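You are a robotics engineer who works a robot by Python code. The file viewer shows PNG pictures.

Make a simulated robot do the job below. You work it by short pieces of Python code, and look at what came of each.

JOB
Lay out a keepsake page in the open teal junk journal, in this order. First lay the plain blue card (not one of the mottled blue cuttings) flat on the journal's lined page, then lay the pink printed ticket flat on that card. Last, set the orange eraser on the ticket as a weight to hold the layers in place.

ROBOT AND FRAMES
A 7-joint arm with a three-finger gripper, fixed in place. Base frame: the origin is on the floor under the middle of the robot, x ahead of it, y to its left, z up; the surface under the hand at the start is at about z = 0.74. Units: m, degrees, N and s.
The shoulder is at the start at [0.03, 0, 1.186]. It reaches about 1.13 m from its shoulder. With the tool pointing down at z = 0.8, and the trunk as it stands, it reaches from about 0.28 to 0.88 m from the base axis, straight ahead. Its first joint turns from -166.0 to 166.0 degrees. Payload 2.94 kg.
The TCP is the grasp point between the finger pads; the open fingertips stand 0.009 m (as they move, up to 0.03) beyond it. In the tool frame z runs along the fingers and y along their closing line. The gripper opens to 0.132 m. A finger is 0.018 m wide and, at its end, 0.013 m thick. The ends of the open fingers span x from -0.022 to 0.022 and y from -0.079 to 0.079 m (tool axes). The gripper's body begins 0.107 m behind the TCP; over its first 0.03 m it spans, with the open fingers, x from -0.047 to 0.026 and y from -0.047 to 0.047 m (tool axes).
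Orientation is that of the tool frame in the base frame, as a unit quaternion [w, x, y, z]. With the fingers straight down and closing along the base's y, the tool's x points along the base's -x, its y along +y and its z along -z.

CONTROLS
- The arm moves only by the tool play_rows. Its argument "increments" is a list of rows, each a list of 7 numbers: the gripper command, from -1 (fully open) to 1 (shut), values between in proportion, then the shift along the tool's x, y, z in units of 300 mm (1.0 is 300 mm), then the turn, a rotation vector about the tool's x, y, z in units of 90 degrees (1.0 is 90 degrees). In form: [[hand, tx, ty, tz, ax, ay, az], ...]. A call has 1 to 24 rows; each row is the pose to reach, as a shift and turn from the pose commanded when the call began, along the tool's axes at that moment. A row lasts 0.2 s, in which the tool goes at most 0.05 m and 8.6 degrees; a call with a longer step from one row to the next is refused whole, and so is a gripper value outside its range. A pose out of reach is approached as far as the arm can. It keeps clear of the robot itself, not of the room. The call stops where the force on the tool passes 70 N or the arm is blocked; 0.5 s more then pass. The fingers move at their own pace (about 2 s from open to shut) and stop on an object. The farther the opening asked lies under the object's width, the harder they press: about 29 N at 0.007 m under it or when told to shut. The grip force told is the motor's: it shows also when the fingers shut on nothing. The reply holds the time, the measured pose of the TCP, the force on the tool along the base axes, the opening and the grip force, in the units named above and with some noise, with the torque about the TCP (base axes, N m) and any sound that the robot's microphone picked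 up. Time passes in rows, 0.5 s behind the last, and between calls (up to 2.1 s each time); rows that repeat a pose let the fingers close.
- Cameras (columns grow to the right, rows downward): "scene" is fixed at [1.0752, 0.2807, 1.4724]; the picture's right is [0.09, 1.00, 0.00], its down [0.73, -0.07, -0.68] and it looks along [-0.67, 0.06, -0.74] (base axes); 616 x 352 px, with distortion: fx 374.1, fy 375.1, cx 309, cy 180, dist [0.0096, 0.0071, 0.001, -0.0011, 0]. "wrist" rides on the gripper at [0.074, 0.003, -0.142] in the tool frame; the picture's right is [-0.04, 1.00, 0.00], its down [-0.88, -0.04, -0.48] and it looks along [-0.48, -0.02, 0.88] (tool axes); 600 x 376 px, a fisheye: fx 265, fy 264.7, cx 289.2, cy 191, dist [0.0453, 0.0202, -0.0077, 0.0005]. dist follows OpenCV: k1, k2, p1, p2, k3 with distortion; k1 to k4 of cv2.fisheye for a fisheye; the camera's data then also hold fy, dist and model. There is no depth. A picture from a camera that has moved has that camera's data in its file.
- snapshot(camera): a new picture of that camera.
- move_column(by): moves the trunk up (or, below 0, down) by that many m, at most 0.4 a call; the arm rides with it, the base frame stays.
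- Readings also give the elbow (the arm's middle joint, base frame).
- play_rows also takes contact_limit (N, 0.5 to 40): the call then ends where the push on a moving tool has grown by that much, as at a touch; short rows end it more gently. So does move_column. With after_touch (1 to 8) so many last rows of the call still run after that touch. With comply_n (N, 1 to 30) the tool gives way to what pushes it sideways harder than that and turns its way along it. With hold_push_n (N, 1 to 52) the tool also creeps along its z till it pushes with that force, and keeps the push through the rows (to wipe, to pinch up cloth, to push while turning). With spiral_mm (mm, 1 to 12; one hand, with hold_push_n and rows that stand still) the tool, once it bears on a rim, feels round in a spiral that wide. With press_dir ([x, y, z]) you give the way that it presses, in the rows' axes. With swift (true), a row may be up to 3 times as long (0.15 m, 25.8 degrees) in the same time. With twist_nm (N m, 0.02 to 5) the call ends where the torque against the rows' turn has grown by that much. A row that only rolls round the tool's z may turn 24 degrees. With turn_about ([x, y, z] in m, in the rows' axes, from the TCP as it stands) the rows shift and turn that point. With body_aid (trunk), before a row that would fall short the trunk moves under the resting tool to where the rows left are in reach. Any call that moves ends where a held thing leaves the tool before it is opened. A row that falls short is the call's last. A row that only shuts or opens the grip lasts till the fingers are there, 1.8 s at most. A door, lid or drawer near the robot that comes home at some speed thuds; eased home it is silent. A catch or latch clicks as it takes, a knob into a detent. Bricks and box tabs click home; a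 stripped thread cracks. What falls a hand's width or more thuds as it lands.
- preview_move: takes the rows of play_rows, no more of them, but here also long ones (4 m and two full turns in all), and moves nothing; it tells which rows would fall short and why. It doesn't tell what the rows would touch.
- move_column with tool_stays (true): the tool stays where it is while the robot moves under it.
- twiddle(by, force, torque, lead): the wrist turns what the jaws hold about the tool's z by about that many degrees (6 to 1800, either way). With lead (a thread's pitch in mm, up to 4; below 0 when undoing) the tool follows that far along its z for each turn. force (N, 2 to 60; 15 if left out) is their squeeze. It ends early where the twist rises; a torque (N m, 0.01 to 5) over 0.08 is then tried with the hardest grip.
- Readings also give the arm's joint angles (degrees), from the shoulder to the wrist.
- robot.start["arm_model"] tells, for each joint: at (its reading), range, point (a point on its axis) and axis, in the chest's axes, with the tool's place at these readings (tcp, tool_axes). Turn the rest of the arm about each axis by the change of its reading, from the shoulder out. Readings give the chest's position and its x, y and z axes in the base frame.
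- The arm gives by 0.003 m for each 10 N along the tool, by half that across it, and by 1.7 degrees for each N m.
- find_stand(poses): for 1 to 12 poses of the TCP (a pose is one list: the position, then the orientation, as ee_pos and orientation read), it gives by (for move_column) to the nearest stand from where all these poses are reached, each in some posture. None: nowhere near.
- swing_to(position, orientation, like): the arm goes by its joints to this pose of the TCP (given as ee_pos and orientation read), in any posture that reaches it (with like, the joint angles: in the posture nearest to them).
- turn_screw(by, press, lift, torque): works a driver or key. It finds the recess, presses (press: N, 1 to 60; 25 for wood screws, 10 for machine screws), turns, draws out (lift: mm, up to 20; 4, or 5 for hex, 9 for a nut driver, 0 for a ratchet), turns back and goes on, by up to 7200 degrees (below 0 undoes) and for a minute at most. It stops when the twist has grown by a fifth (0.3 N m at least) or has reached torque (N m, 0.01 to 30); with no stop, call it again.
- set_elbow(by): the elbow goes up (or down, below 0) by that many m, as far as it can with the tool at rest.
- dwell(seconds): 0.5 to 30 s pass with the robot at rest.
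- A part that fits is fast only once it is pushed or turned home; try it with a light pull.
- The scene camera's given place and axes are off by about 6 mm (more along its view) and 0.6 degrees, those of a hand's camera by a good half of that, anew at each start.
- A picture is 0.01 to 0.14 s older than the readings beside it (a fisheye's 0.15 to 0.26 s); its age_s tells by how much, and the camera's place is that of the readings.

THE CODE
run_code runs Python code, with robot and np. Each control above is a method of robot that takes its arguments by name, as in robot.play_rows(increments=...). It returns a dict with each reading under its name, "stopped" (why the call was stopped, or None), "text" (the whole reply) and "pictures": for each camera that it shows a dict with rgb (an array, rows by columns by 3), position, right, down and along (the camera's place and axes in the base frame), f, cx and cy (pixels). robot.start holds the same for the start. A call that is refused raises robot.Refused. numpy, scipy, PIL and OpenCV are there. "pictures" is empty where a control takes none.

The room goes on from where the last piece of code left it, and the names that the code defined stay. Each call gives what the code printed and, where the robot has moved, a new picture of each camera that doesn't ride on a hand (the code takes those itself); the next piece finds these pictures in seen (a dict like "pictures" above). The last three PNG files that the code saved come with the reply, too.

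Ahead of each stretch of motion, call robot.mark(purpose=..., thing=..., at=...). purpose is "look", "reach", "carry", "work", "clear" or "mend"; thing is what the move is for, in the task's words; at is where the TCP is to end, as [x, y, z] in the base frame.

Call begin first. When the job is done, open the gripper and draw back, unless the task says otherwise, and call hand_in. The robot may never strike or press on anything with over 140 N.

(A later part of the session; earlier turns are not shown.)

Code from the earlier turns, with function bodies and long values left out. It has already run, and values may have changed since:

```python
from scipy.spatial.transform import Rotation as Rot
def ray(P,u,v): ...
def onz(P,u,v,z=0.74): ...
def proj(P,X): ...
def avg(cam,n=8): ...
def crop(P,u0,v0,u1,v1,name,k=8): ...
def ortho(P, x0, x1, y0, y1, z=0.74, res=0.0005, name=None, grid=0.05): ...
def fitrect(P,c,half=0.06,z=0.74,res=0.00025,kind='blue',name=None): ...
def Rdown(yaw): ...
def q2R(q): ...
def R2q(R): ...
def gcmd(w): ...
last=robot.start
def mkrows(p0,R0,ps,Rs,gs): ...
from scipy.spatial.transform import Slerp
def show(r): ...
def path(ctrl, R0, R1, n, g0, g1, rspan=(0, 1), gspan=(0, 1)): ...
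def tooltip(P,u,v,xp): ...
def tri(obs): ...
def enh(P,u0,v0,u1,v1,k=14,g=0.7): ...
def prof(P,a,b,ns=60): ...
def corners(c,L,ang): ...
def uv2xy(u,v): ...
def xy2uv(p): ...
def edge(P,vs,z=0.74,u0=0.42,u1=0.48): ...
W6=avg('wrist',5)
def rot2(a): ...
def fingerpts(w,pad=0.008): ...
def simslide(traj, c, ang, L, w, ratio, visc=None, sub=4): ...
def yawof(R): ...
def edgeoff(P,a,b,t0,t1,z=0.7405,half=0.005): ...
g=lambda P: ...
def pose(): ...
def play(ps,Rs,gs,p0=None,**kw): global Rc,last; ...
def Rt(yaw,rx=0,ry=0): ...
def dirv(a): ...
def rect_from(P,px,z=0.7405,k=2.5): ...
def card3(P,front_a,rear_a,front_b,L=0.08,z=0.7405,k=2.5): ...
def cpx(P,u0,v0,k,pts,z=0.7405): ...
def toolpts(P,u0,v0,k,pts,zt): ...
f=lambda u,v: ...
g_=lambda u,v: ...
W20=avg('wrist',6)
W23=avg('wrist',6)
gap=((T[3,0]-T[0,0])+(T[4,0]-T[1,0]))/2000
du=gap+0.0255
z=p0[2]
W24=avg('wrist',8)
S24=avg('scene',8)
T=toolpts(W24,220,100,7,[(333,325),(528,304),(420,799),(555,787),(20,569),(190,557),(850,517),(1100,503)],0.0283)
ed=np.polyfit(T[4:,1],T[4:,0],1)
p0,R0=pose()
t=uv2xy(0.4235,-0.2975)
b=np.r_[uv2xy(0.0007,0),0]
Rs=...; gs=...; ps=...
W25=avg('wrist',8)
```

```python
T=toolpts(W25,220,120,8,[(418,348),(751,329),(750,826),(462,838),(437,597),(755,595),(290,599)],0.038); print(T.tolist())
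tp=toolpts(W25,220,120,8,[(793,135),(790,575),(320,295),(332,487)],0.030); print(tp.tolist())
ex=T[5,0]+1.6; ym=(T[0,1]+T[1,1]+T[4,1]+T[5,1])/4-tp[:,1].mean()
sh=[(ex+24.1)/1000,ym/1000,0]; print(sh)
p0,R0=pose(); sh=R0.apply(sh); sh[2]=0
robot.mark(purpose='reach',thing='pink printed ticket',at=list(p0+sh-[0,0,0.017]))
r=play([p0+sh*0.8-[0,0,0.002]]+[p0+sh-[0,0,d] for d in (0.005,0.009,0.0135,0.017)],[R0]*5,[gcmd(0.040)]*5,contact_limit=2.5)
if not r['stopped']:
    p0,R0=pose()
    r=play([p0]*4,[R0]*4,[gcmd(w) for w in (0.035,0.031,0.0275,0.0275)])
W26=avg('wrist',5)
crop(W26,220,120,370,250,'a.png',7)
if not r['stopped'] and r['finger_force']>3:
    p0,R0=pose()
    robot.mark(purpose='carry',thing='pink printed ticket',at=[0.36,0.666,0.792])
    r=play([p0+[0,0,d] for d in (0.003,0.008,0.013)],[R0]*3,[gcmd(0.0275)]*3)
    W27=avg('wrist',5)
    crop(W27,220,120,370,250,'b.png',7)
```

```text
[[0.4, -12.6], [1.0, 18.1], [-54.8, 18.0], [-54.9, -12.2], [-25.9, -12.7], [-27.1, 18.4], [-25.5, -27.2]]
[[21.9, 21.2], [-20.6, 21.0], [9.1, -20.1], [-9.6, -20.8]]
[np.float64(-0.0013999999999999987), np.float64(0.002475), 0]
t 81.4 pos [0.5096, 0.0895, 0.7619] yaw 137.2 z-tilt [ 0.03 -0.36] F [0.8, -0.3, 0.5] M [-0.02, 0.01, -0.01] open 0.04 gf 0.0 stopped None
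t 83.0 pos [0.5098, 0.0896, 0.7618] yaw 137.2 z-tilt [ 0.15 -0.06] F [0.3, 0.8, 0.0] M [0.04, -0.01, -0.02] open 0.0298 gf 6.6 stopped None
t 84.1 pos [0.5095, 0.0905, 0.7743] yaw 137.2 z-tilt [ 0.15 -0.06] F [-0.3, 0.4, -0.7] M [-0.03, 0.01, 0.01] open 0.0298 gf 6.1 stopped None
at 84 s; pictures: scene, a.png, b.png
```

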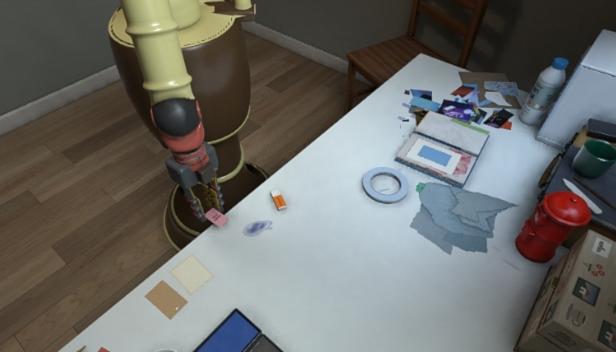

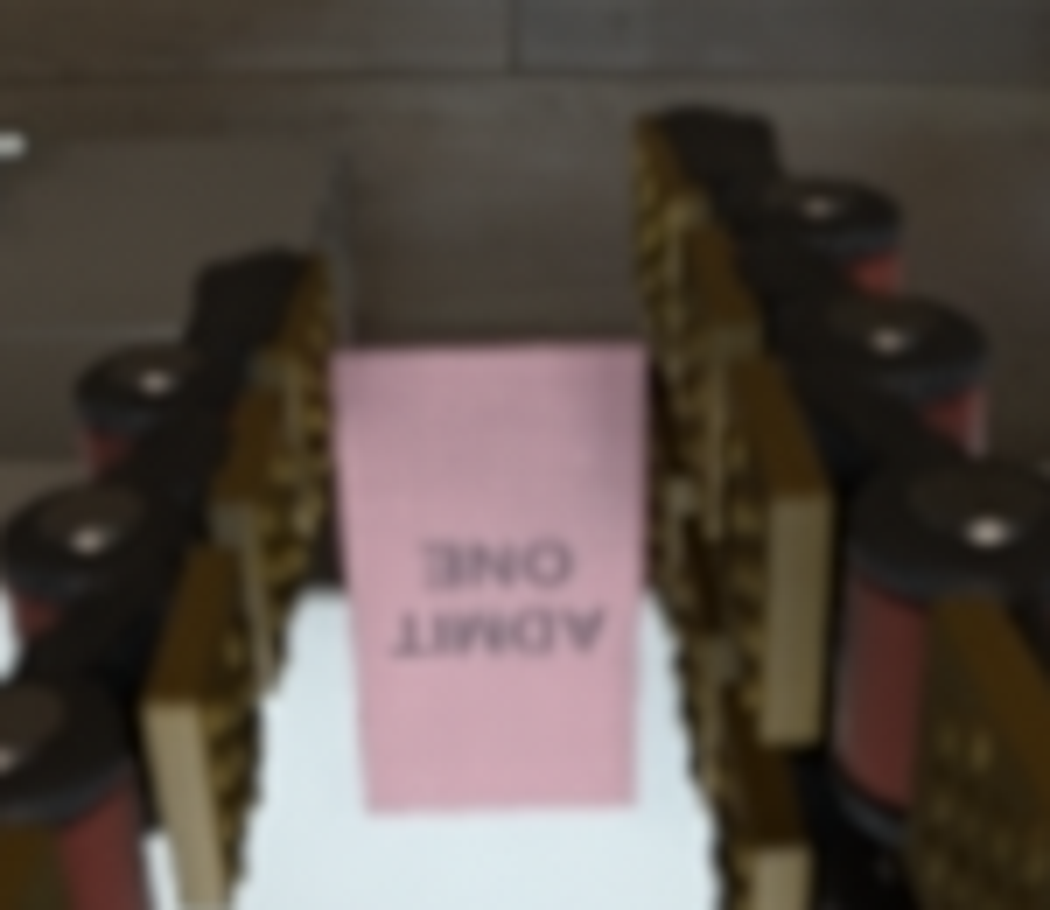

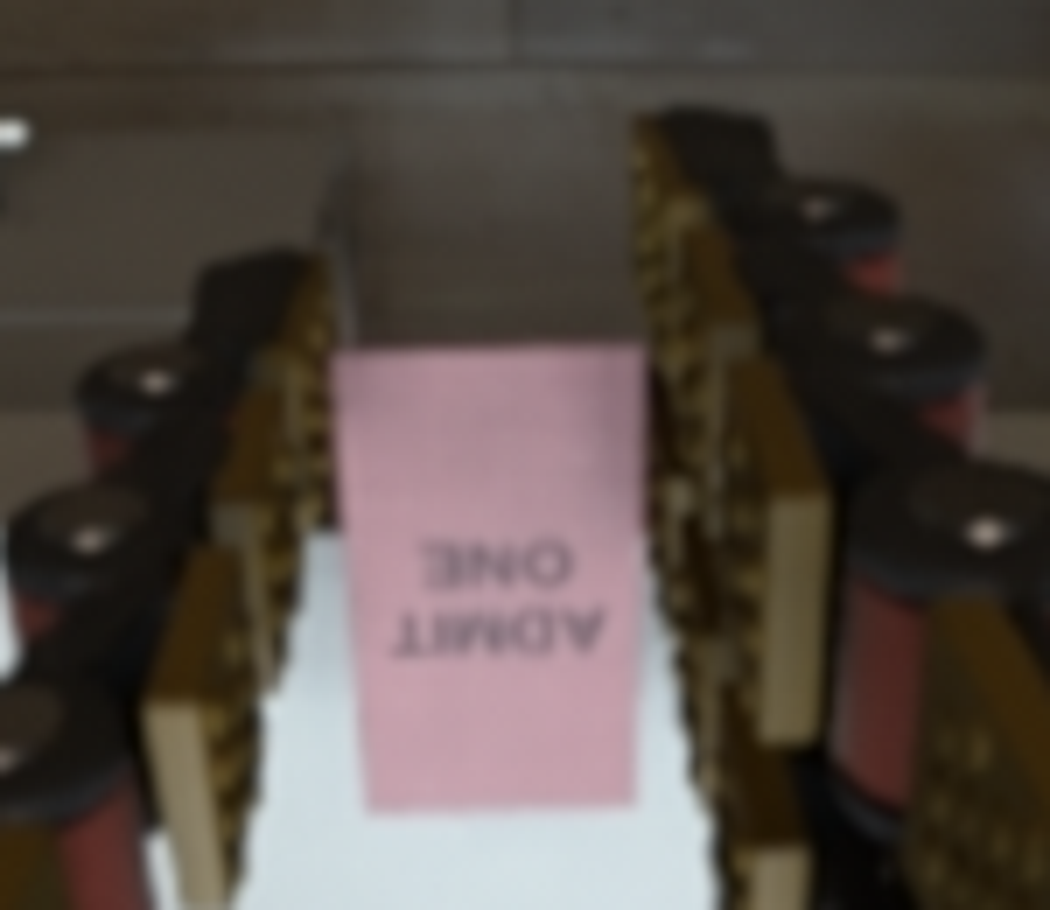

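```python
TK=toolpts(W27,220,120,7,[(329,355),(648,343),(636,803),(367,813)],0.0213); print(TK.tolist())
p0,R0=pose()
robot.mark(purpose='carry',thing='pink printed ticket',at=[0.3664,0.671,0.791])
ps,Rs,gs=path([p0,p0+[0.01,0.04,0.06],[0.45,0.42,0.86],[0.375,0.64,0.855],[0.3664,0.671,0.815]],R0,Rt(142.3,0,13),22,gcmd(0.0275),gcmd(0.0275),rspan=(0.3,1))
r=play(ps,Rs,gs)
W28=avg('wrist',8)
crop(W28,200,110,400,290,'a.png',6)
```

```text
[[3.2, -15.6], [3.1, 15.4], [-53.0, 14.1], [-53.1, -16.1]]
t 89.0 pos [0.3691, 0.6717, 0.8153] yaw 142.3 z-tilt [ -7.51 -10.28] F [-0.3, 0.8, 0.3] M [-0.02, -0.01, -0.01] open 0.0298 gf 6.5 stopped None
at 89 s; pictures: scene, a.png
```

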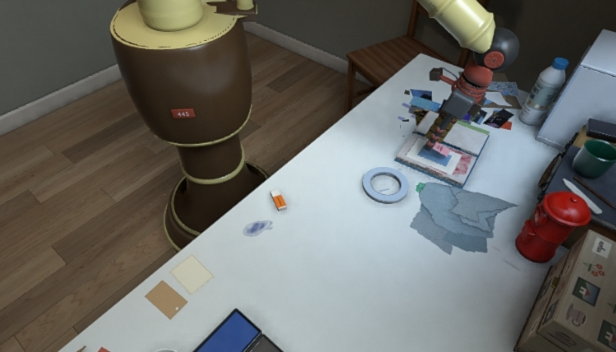

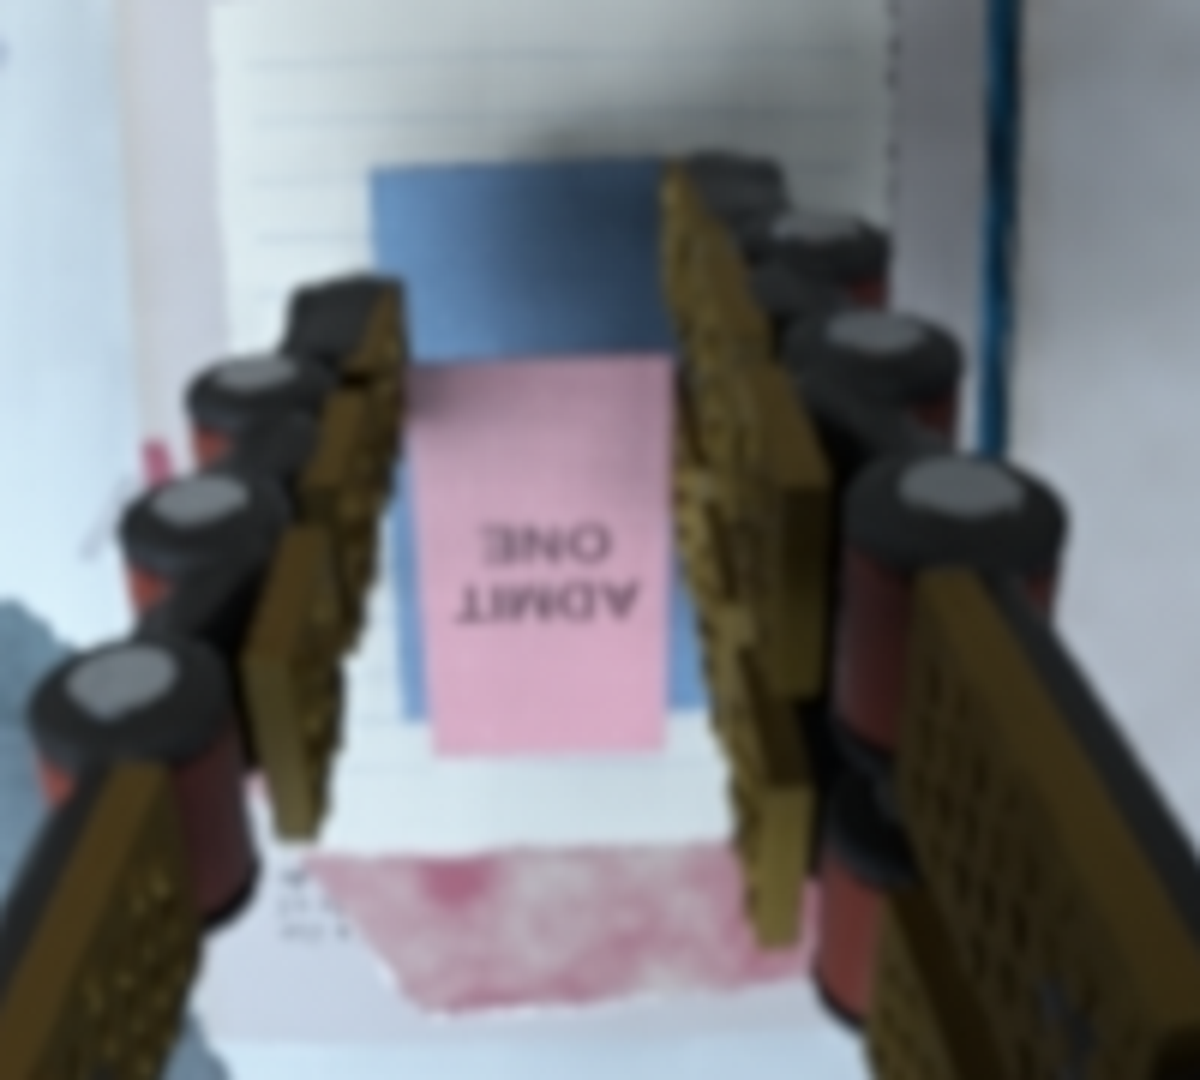

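```python
def wpts(P,u0,v0,k,pts,z): return np.array([onz(P,u0+(u+.5)/k-.5,v0+(v+.5)/k-.5,z)[:2] for u,v in pts])
for z in (0.755,0.758,0.761):
    Q=wpts(W28,200,110,6,[(369,170),(405,721),(660,158),(700,709)],z)
    a=Q[1]-Q[0]; b=Q[2]-Q[0]; L=np.linalg.norm(a); a/=L; b/=np.linalg.norm(b)
    cen=(Q[0]+Q[1])/2+0.025*np.array([-a[1],a[0]])
    print(z,'len',L.round(4),'ang',np.degrees(np.arctan2(a[1],a[0])).round(1),np.degrees(np.arctan2(b[1],b[0])).round(1),'centre',cen.round(4))
TK=toolpts(W28,200,110,6,[(403,366),(675,353),(665,749),(434,757)],0.0213); print(TK.tolist())
p0=np.array(last['ee_pos']);Rm=q2R(last['orientation'])
TW=np.array([p0+Rm.apply([x/1000,y/1000,0.0213]) for x,y in TK]); print(TW.round(4))
far=(TW[2]+TW[3])/2; ax=far-(TW[0]+TW[1])/2; an=np.degrees(np.arctan2(ax[1],ax[0])); print('ticket axis',an,'landing centre',far[:2]-0.0275*dirv(an))
print('tip A',p0+Rm.apply([-0.022,0.019,0.0298]))
for z in (0.755,0.758,0.761): print(z,fitrect(W20,(0.3785,0.687),half=0.047,z=z))
```

```text
0.755 len 0.0811 ang 52.1 142.2 centre [0.377  0.6845]
0.758 len 0.08 ang 52.1 142.2 centre [0.3762 0.6842]
0.761 len 0.0788 ang 52.1 142.2 centre [0.3754 0.6838]
[[1.3, -15.6], [1.5, 15.2], [-54.7, 13.8], [-54.6, -16.5]]
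[[0.3779 0.6573 0.7949]
 [0.3534 0.676  0.7948]
 [0.388  0.7185 0.7823]
 [0.412  0.6999 0.7825]]
ticket axis 51.059566880398094 landing centre [0.38270354 0.6878025 ]
tip A [0.3632802  0.69492237 0.78124282]
0.755 (array([0.3798, 0.6881]), array([0.0834, 0.0513]), np.float64(51.5))
0.758 (array([0.3788, 0.6869]), array([0.0824, 0.0507]), np.float64(51.6))
0.761 (array([0.3779, 0.6856]), array([0.0813, 0.05  ]), np.float64(51.6))
at 89 s; pictures: none, as the robot has not moved
```

```python
p0,R0=pose(); Rp=Rt(143.2,0,13)
sh=np.array([-0.0062,-0.0038,0])
robot.mark(purpose='carry',thing='pink printed ticket',at=list(p0+sh-[0,0,0.023]))
dz=[0.003,0.007,0.012,0.016,0.019,0.0212,0.0228]; fr=[0.3,0.65,0.9,1,1,1,1]
sl=Slerp([0,1],Rot.concatenate([R0,Rp]))
r=play([p0+sh*f-[0,0,d] for d,f in zip(dz,fr)],[sl(f) for f in fr],[gcmd(0.0275)]*7,contact_limit=2.0)
W29=avg('wrist',8); S29=avg('scene',8)
crop(W29,200,110,400,290,'a.png',6)
crop(S29,385,120,485,195,'c.png',12)
```

```text
t 91.3 pos [0.3613, 0.6667, 0.7916] yaw 142.8 z-tilt [ -7.41 -10.17] F [-0.1, -0.5, -0.7] M [0.04, -0.02, -0.01] open 0.0298 gf 6.3 stopped None
at 91 s; pictures: scene, a.png, c.png
```

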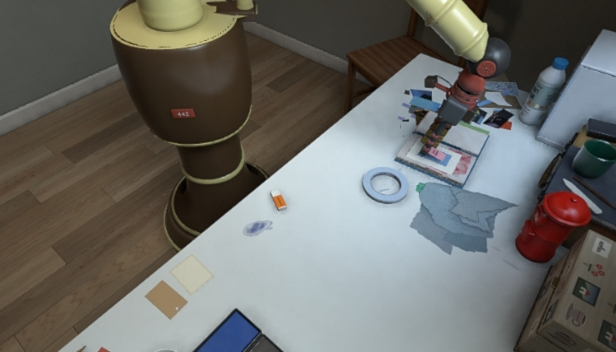

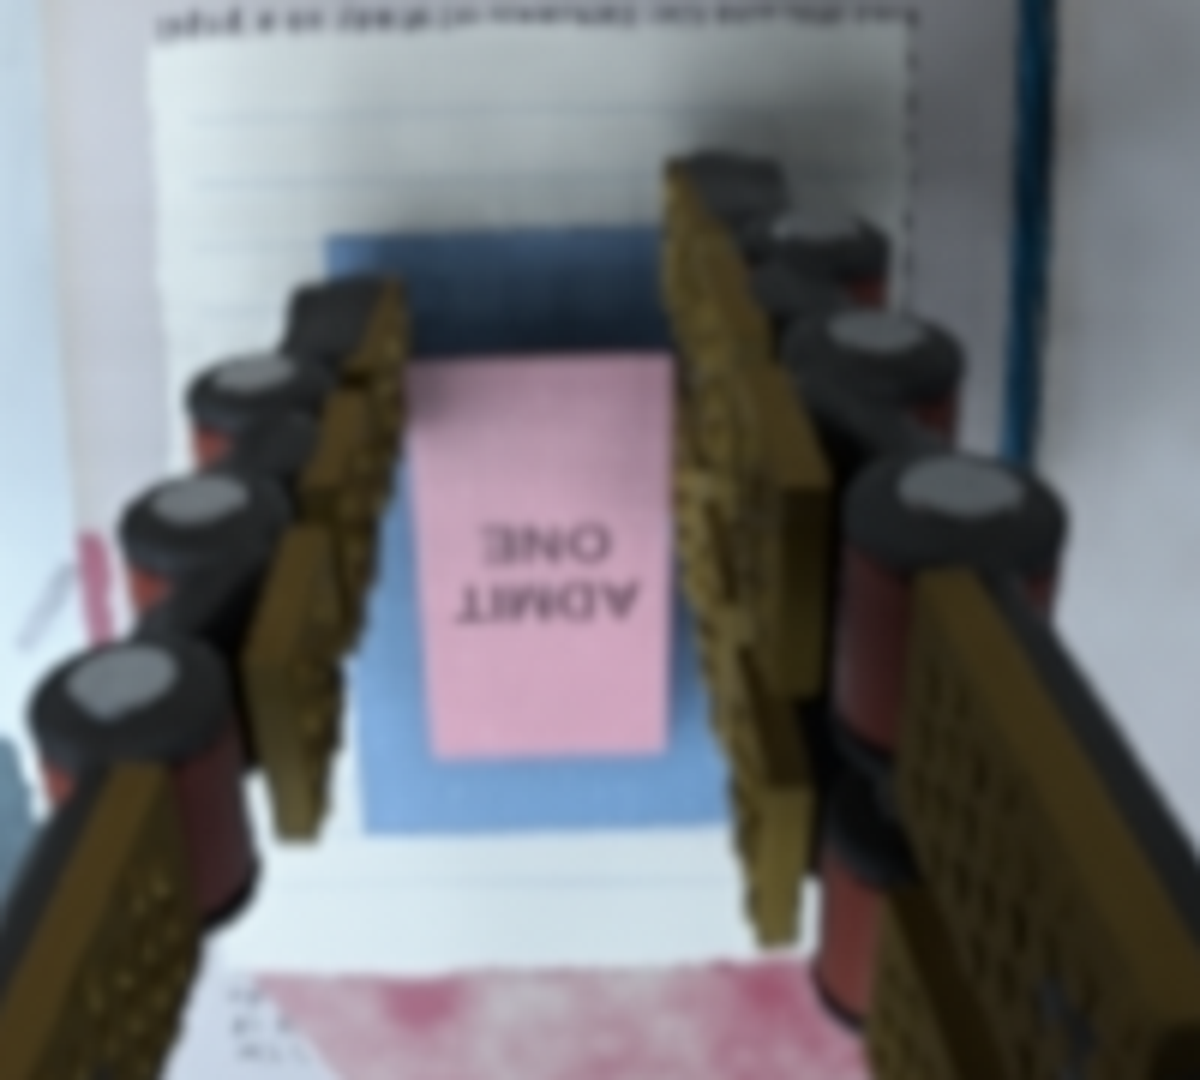

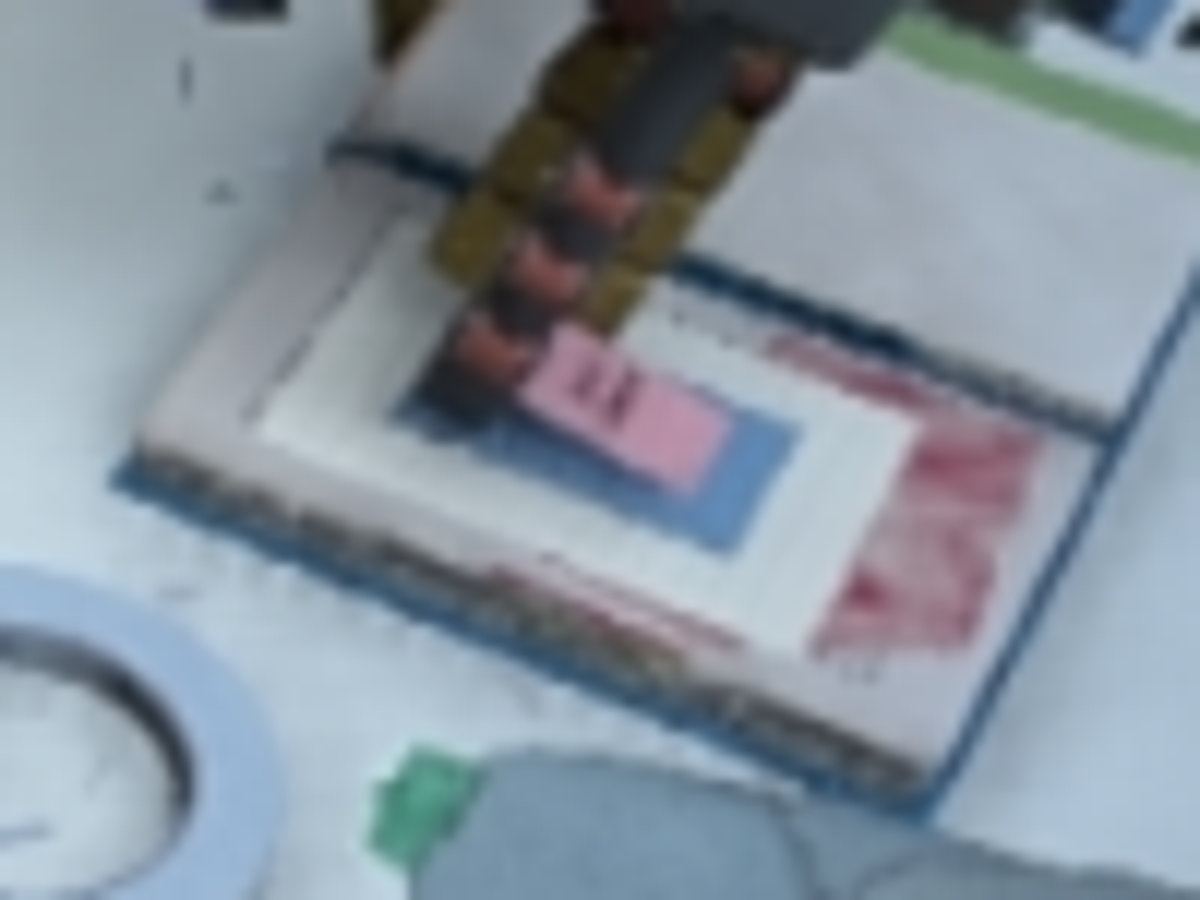

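```python
p0,R0=pose()
robot.mark(purpose='clear',thing='pink printed ticket',at=list(p0+[0.005,-0.015,0.048]))
dz=[0,0,0,0.001,0.004,0.010,0.019,0.030,0.041,0.048]
ws=[0.034,0.040]+[0.040]*8
fr=[0,0,0,0,0,0,0.15,0.4,0.75,1]
sl=Slerp([0,1],Rot.concatenate([R0,Rdown(141)]))
r=play([p0+[0.005*f,-0.015*f,d] for d,f in zip(dz,fr)],[sl(f) for f in fr],[gcmd(w) for w in ws])
W30=avg('wrist',8); S30=avg('scene',8)
crop(W30,200,110,400,290,'a.png',6)
crop(S30,385,120,485,195,'c.png',12)
ortho(W6,0.42,0.55,0.20,0.32,z=0.752,res=0.00015,name='b.png',grid=0.02)
```

```text
t 94.9 pos [0.3669, 0.6526, 0.8416] yaw 140.8 z-tilt [0.36 0.04] F [-0.6, -0.7, -0.5] M [0.01, -0.01, -0.01] open 0.04 gf 0.1 stopped None
at 95 s; pictures: scene, a.png, c.png, b.png
```

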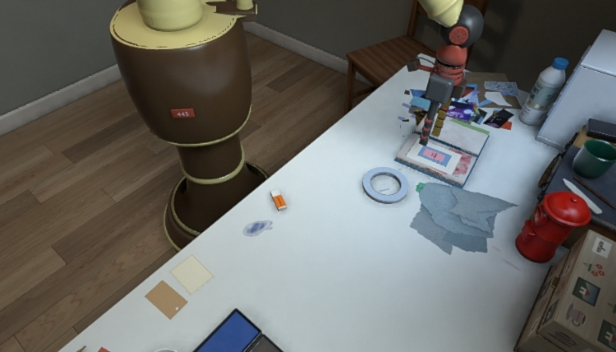

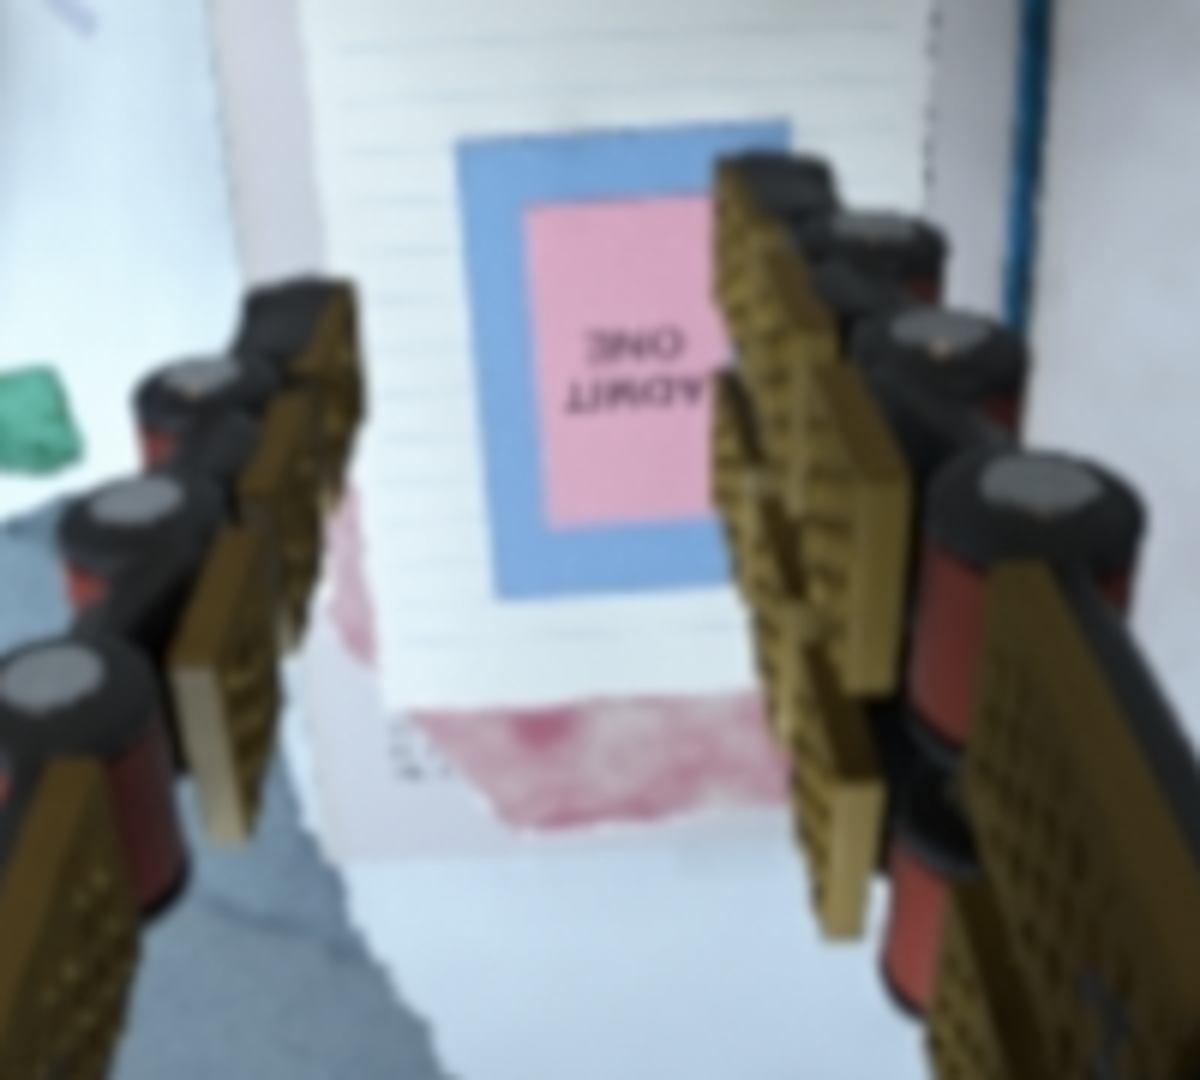

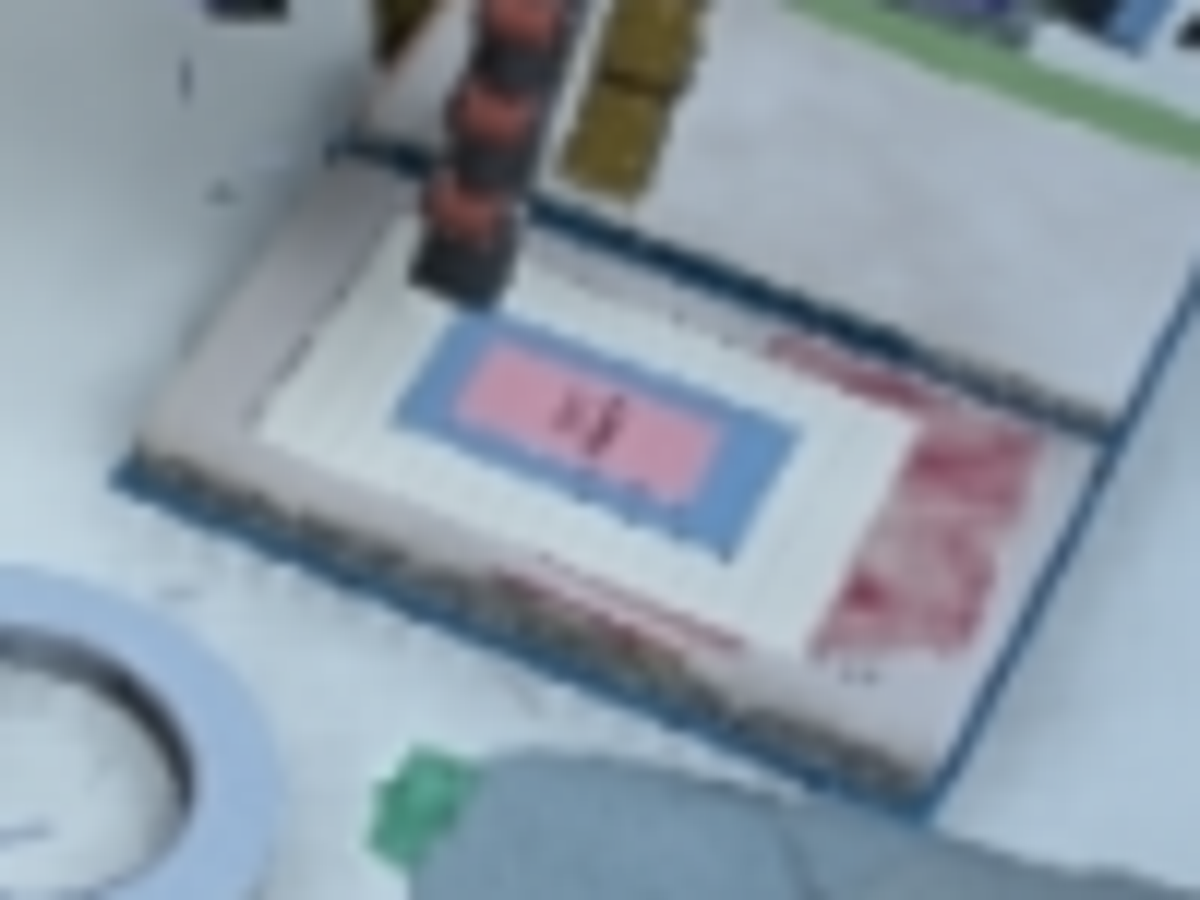

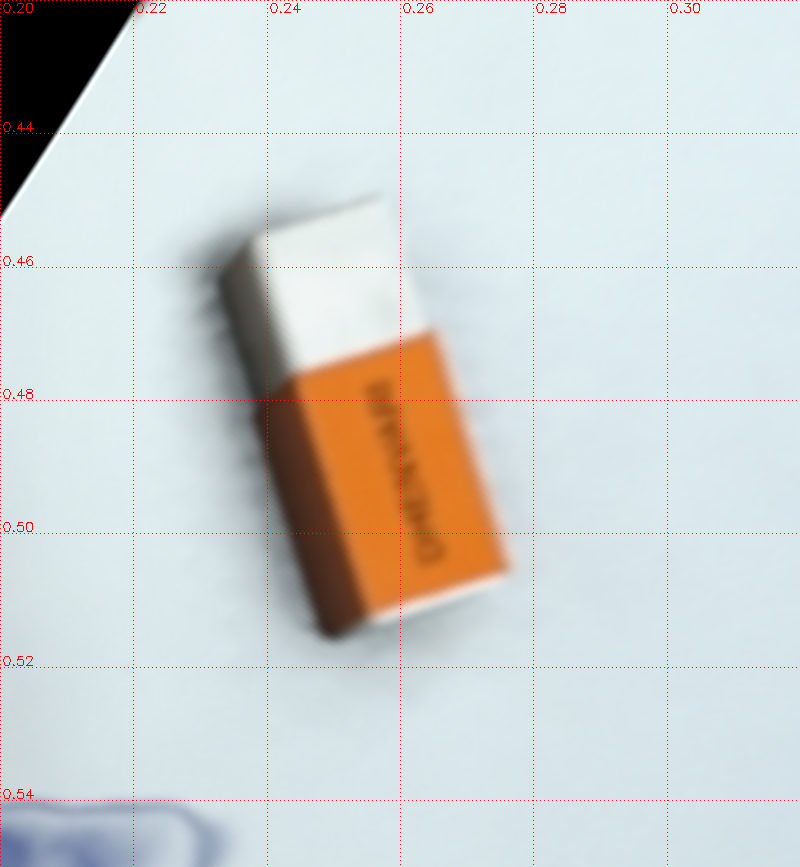

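```python
print('ticket',rect_from(W30,[(200*6+524,110*6+207),(200*6+548,110*6+531),(200*6+724,110*6+517),(200*6+724,110*6+192)],z=0.758,k=6))
p0,R0=pose()
t=[0.4813,0.2565]
robot.mark(purpose='reach',thing='orange eraser',at=t+[0.773])
ps,Rs,gs=path([p0,[0.41,0.50,0.86],[0.4813,0.2565,0.87],[0.4813,0.2565,0.82],t+[0.786]],R0,Rt(107.5,0,0.2),15,gcmd(0.04),gcmd(0.04),rspan=(0,0.85))
r=play(list(ps)+[t+[0.779],t+[0.7745]],list(Rs)+[Rs[14]]*2,list(gs)+[gs[-1]]*2)
W31=avg('wrist',6)
crop(W31,210,100,380,240,'a.png',7)
```

```text
ticket (array([0.374 , 0.6822]), np.float64(0.0558), np.float64(0.0294), np.float64(51.7), np.float64(143.4))
t 99.4 pos [0.4799, 0.2547, 0.7739] yaw 107.1 z-tilt [ 0.02 -0.11] F [-0.4, -0.5, 0.2] M [-0.02, -0.01, 0.01] open 0.04 gf 0.1 stopped None
at 99 s; pictures: scene, a.png
```

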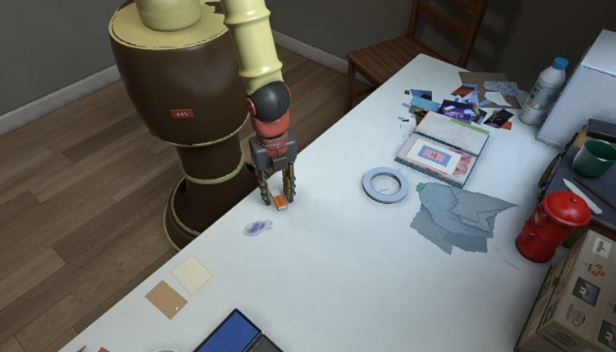

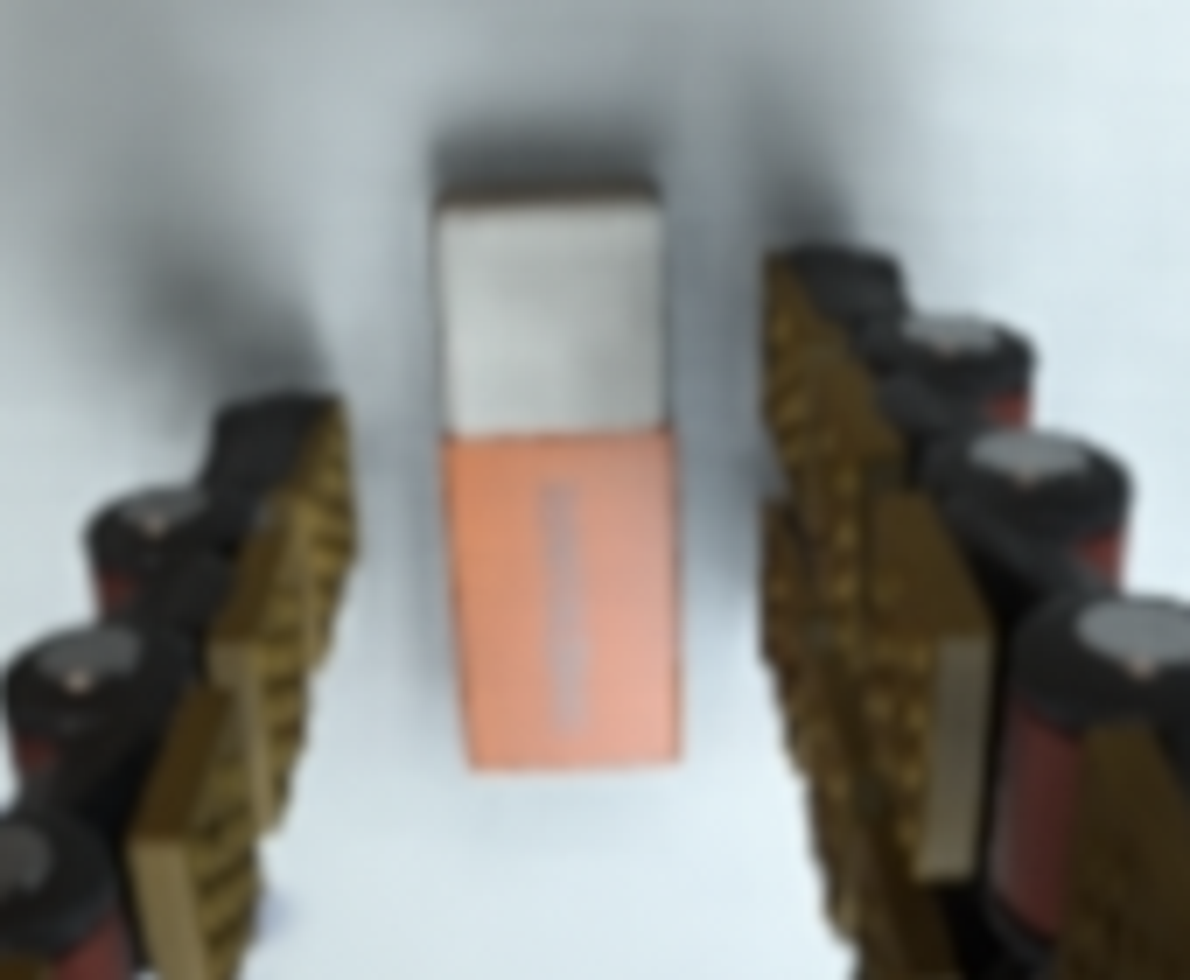

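```python
print(toolpts(W31,210,100,7,[(437,212),(661,203),(683,764),(470,775)],0.0222).tolist())
p0,R0=pose()
r=play([p0-[0,0,0.0018]]*4,[R0]*4,[gcmd(w) for w in (0.032,0.025,0.018,0.018)])
if r['finger_force']>5:
    p0,R0=pose()
    t=[0.3755,0.6835]
    robot.mark(purpose='carry',thing='orange eraser',at=t+[0.789])
    ps,Rs,gs=path([p0+[0,0,0.004],p0+[0,0,0.07],[0.42,0.50,0.86],[0.378,0.675,0.855],t+[0.812]],R0,Rt(142.3,0,0.2),17,gcmd(0.018),gcmd(0.018),rspan=(0.1,0.9))
    r=play([p0+[0,0,0.004]]+list(ps),[R0]+list(Rs),[gcmd(0.018)]*18)
W32=avg('wrist',8); S32=avg('scene',8)
crop(W32,200,90,400,270,'a.png',6)
crop(S32,385,120,485,195,'c.png',12)
```

```text
[[29.1, -8.9], [29.1, 11.5], [-31.3, 12.9], [-31.7, -9.6]]
t 101.1 pos [0.4816, 0.2555, 0.7723] yaw 107.4 z-tilt [-0.21 -0.15] F [0.3, 0.5, 0.0] M [0.04, -0.01, 0.0] open 0.0221 gf 13.9 stopped None
t 105.1 pos [0.3757, 0.685, 0.8115] yaw 142.0 z-tilt [-0.05  0.1 ] F [-0.9, -0.1, -0.8] M [-0.03, 0.0, 0.0] open 0.0221 gf 13.6 stopped None
at 105 s; pictures: scene, a.png, c.png
```

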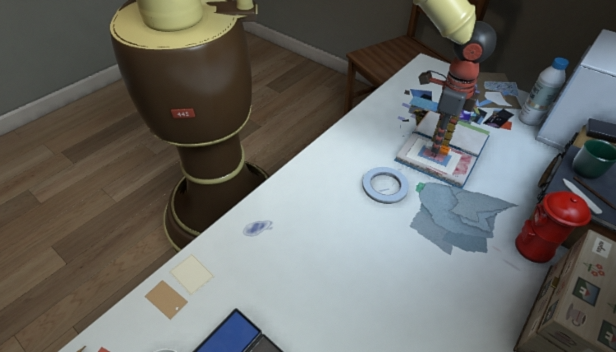

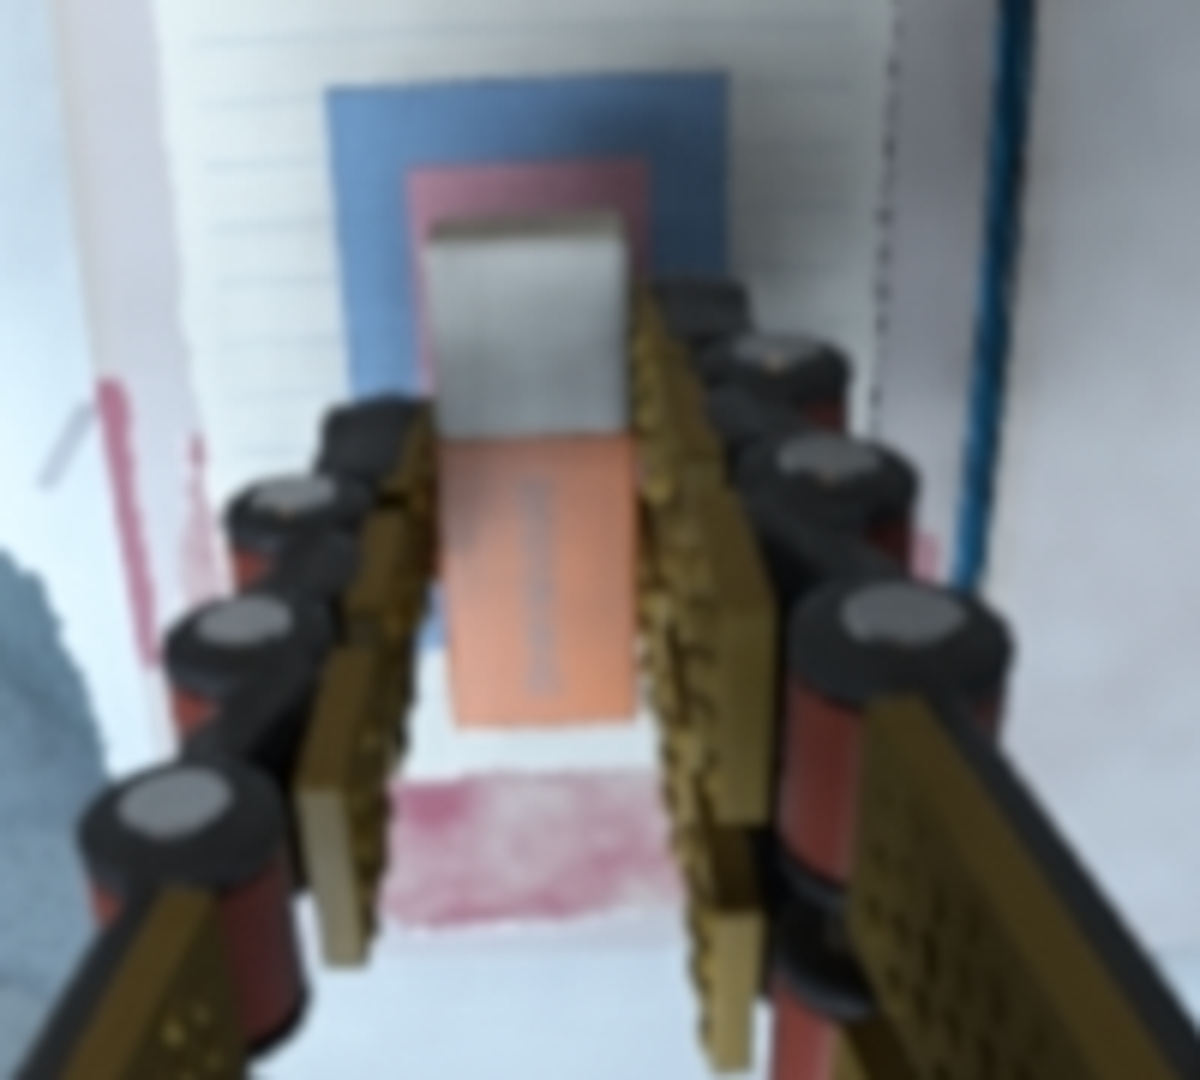

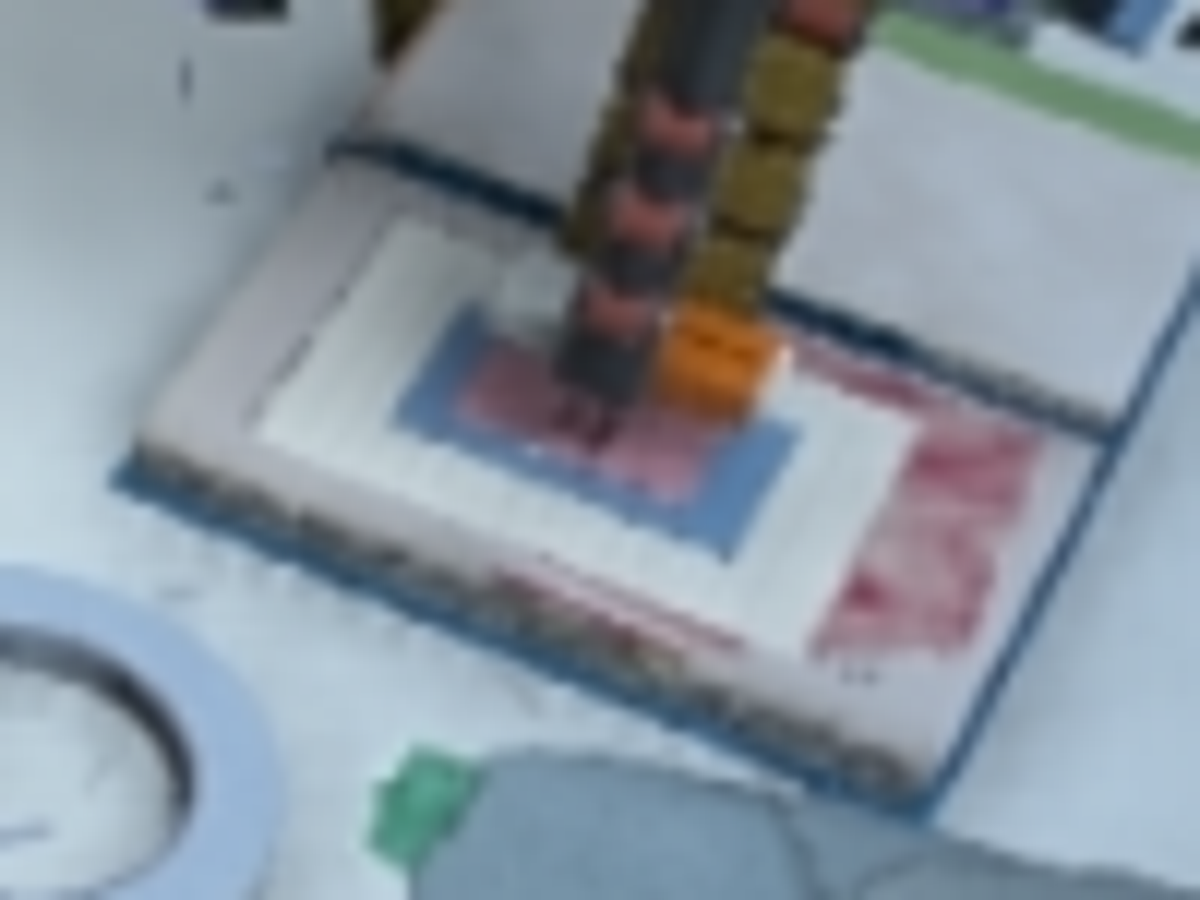

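```python
A=toolpts(W32,200,90,6,[(405,171),(650,157),(325,90),(730,71)],0.0545); print(A.tolist())
E=toolpts(W32,200,90,6,[(427,241),(622,230),(636,722),(455,729)],0.0205); print(E.tolist())
tc=np.array([A[:2,0].mean()-27.6,A[:2,1].mean()]); ec=np.array([E[:,0].mean()-0.5,E[:,1].mean()]); print(tc,ec)
p0,R0=pose(); sh=R0.apply(list((tc-ec)/1000)+[0]); sh[2]=0; print(sh)
robot.mark(purpose='carry',thing='orange eraser',at=list(p0[:2]+sh[:2])+[0.788])
dz=[0.004,0.009,0.014,0.0175,0.0198]+list(0.021+0.001*np.arange(10))
fr=[0.4,0.8]+[1]*13
r=play([p0+sh*f-[0,0,d] for d,f in zip(dz,fr)],[R0]*15,[gcmd(0.018)]*15,contact_limit=2.0)
W33=avg('wrist',8); S33=avg('scene',8)
crop(W33,200,90,400,270,'a.png',6)
crop(S33,385,120,485,195,'c.png',12)
```

```text
[[30.1, -15.4], [30.7, 15.2], [41.0, -24.6], [41.3, 25.3]]
[[29.9, -10.4], [30.3, 10.1], [-30.5, 10.7], [-30.6, -11.3]]
[ 2.8 -0.1] [-0.725 -0.225]
[-0.00225452 -0.00271261  0.        ]
t 108.0 pos [0.374, 0.6825, 0.7884] yaw 142.0 z-tilt [-0.05  0.1 ] F [-0.2, 1.5, 0.7] M [0.01, 0.0, -0.02] open 0.0221 gf 13.8 stopped stopped in row 12: the force on the tool changed by as much as was asked; the commanded pose now lies on the row's line, as far along as the tool got
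at 108 s; pictures: scene, a.png, c.png
```

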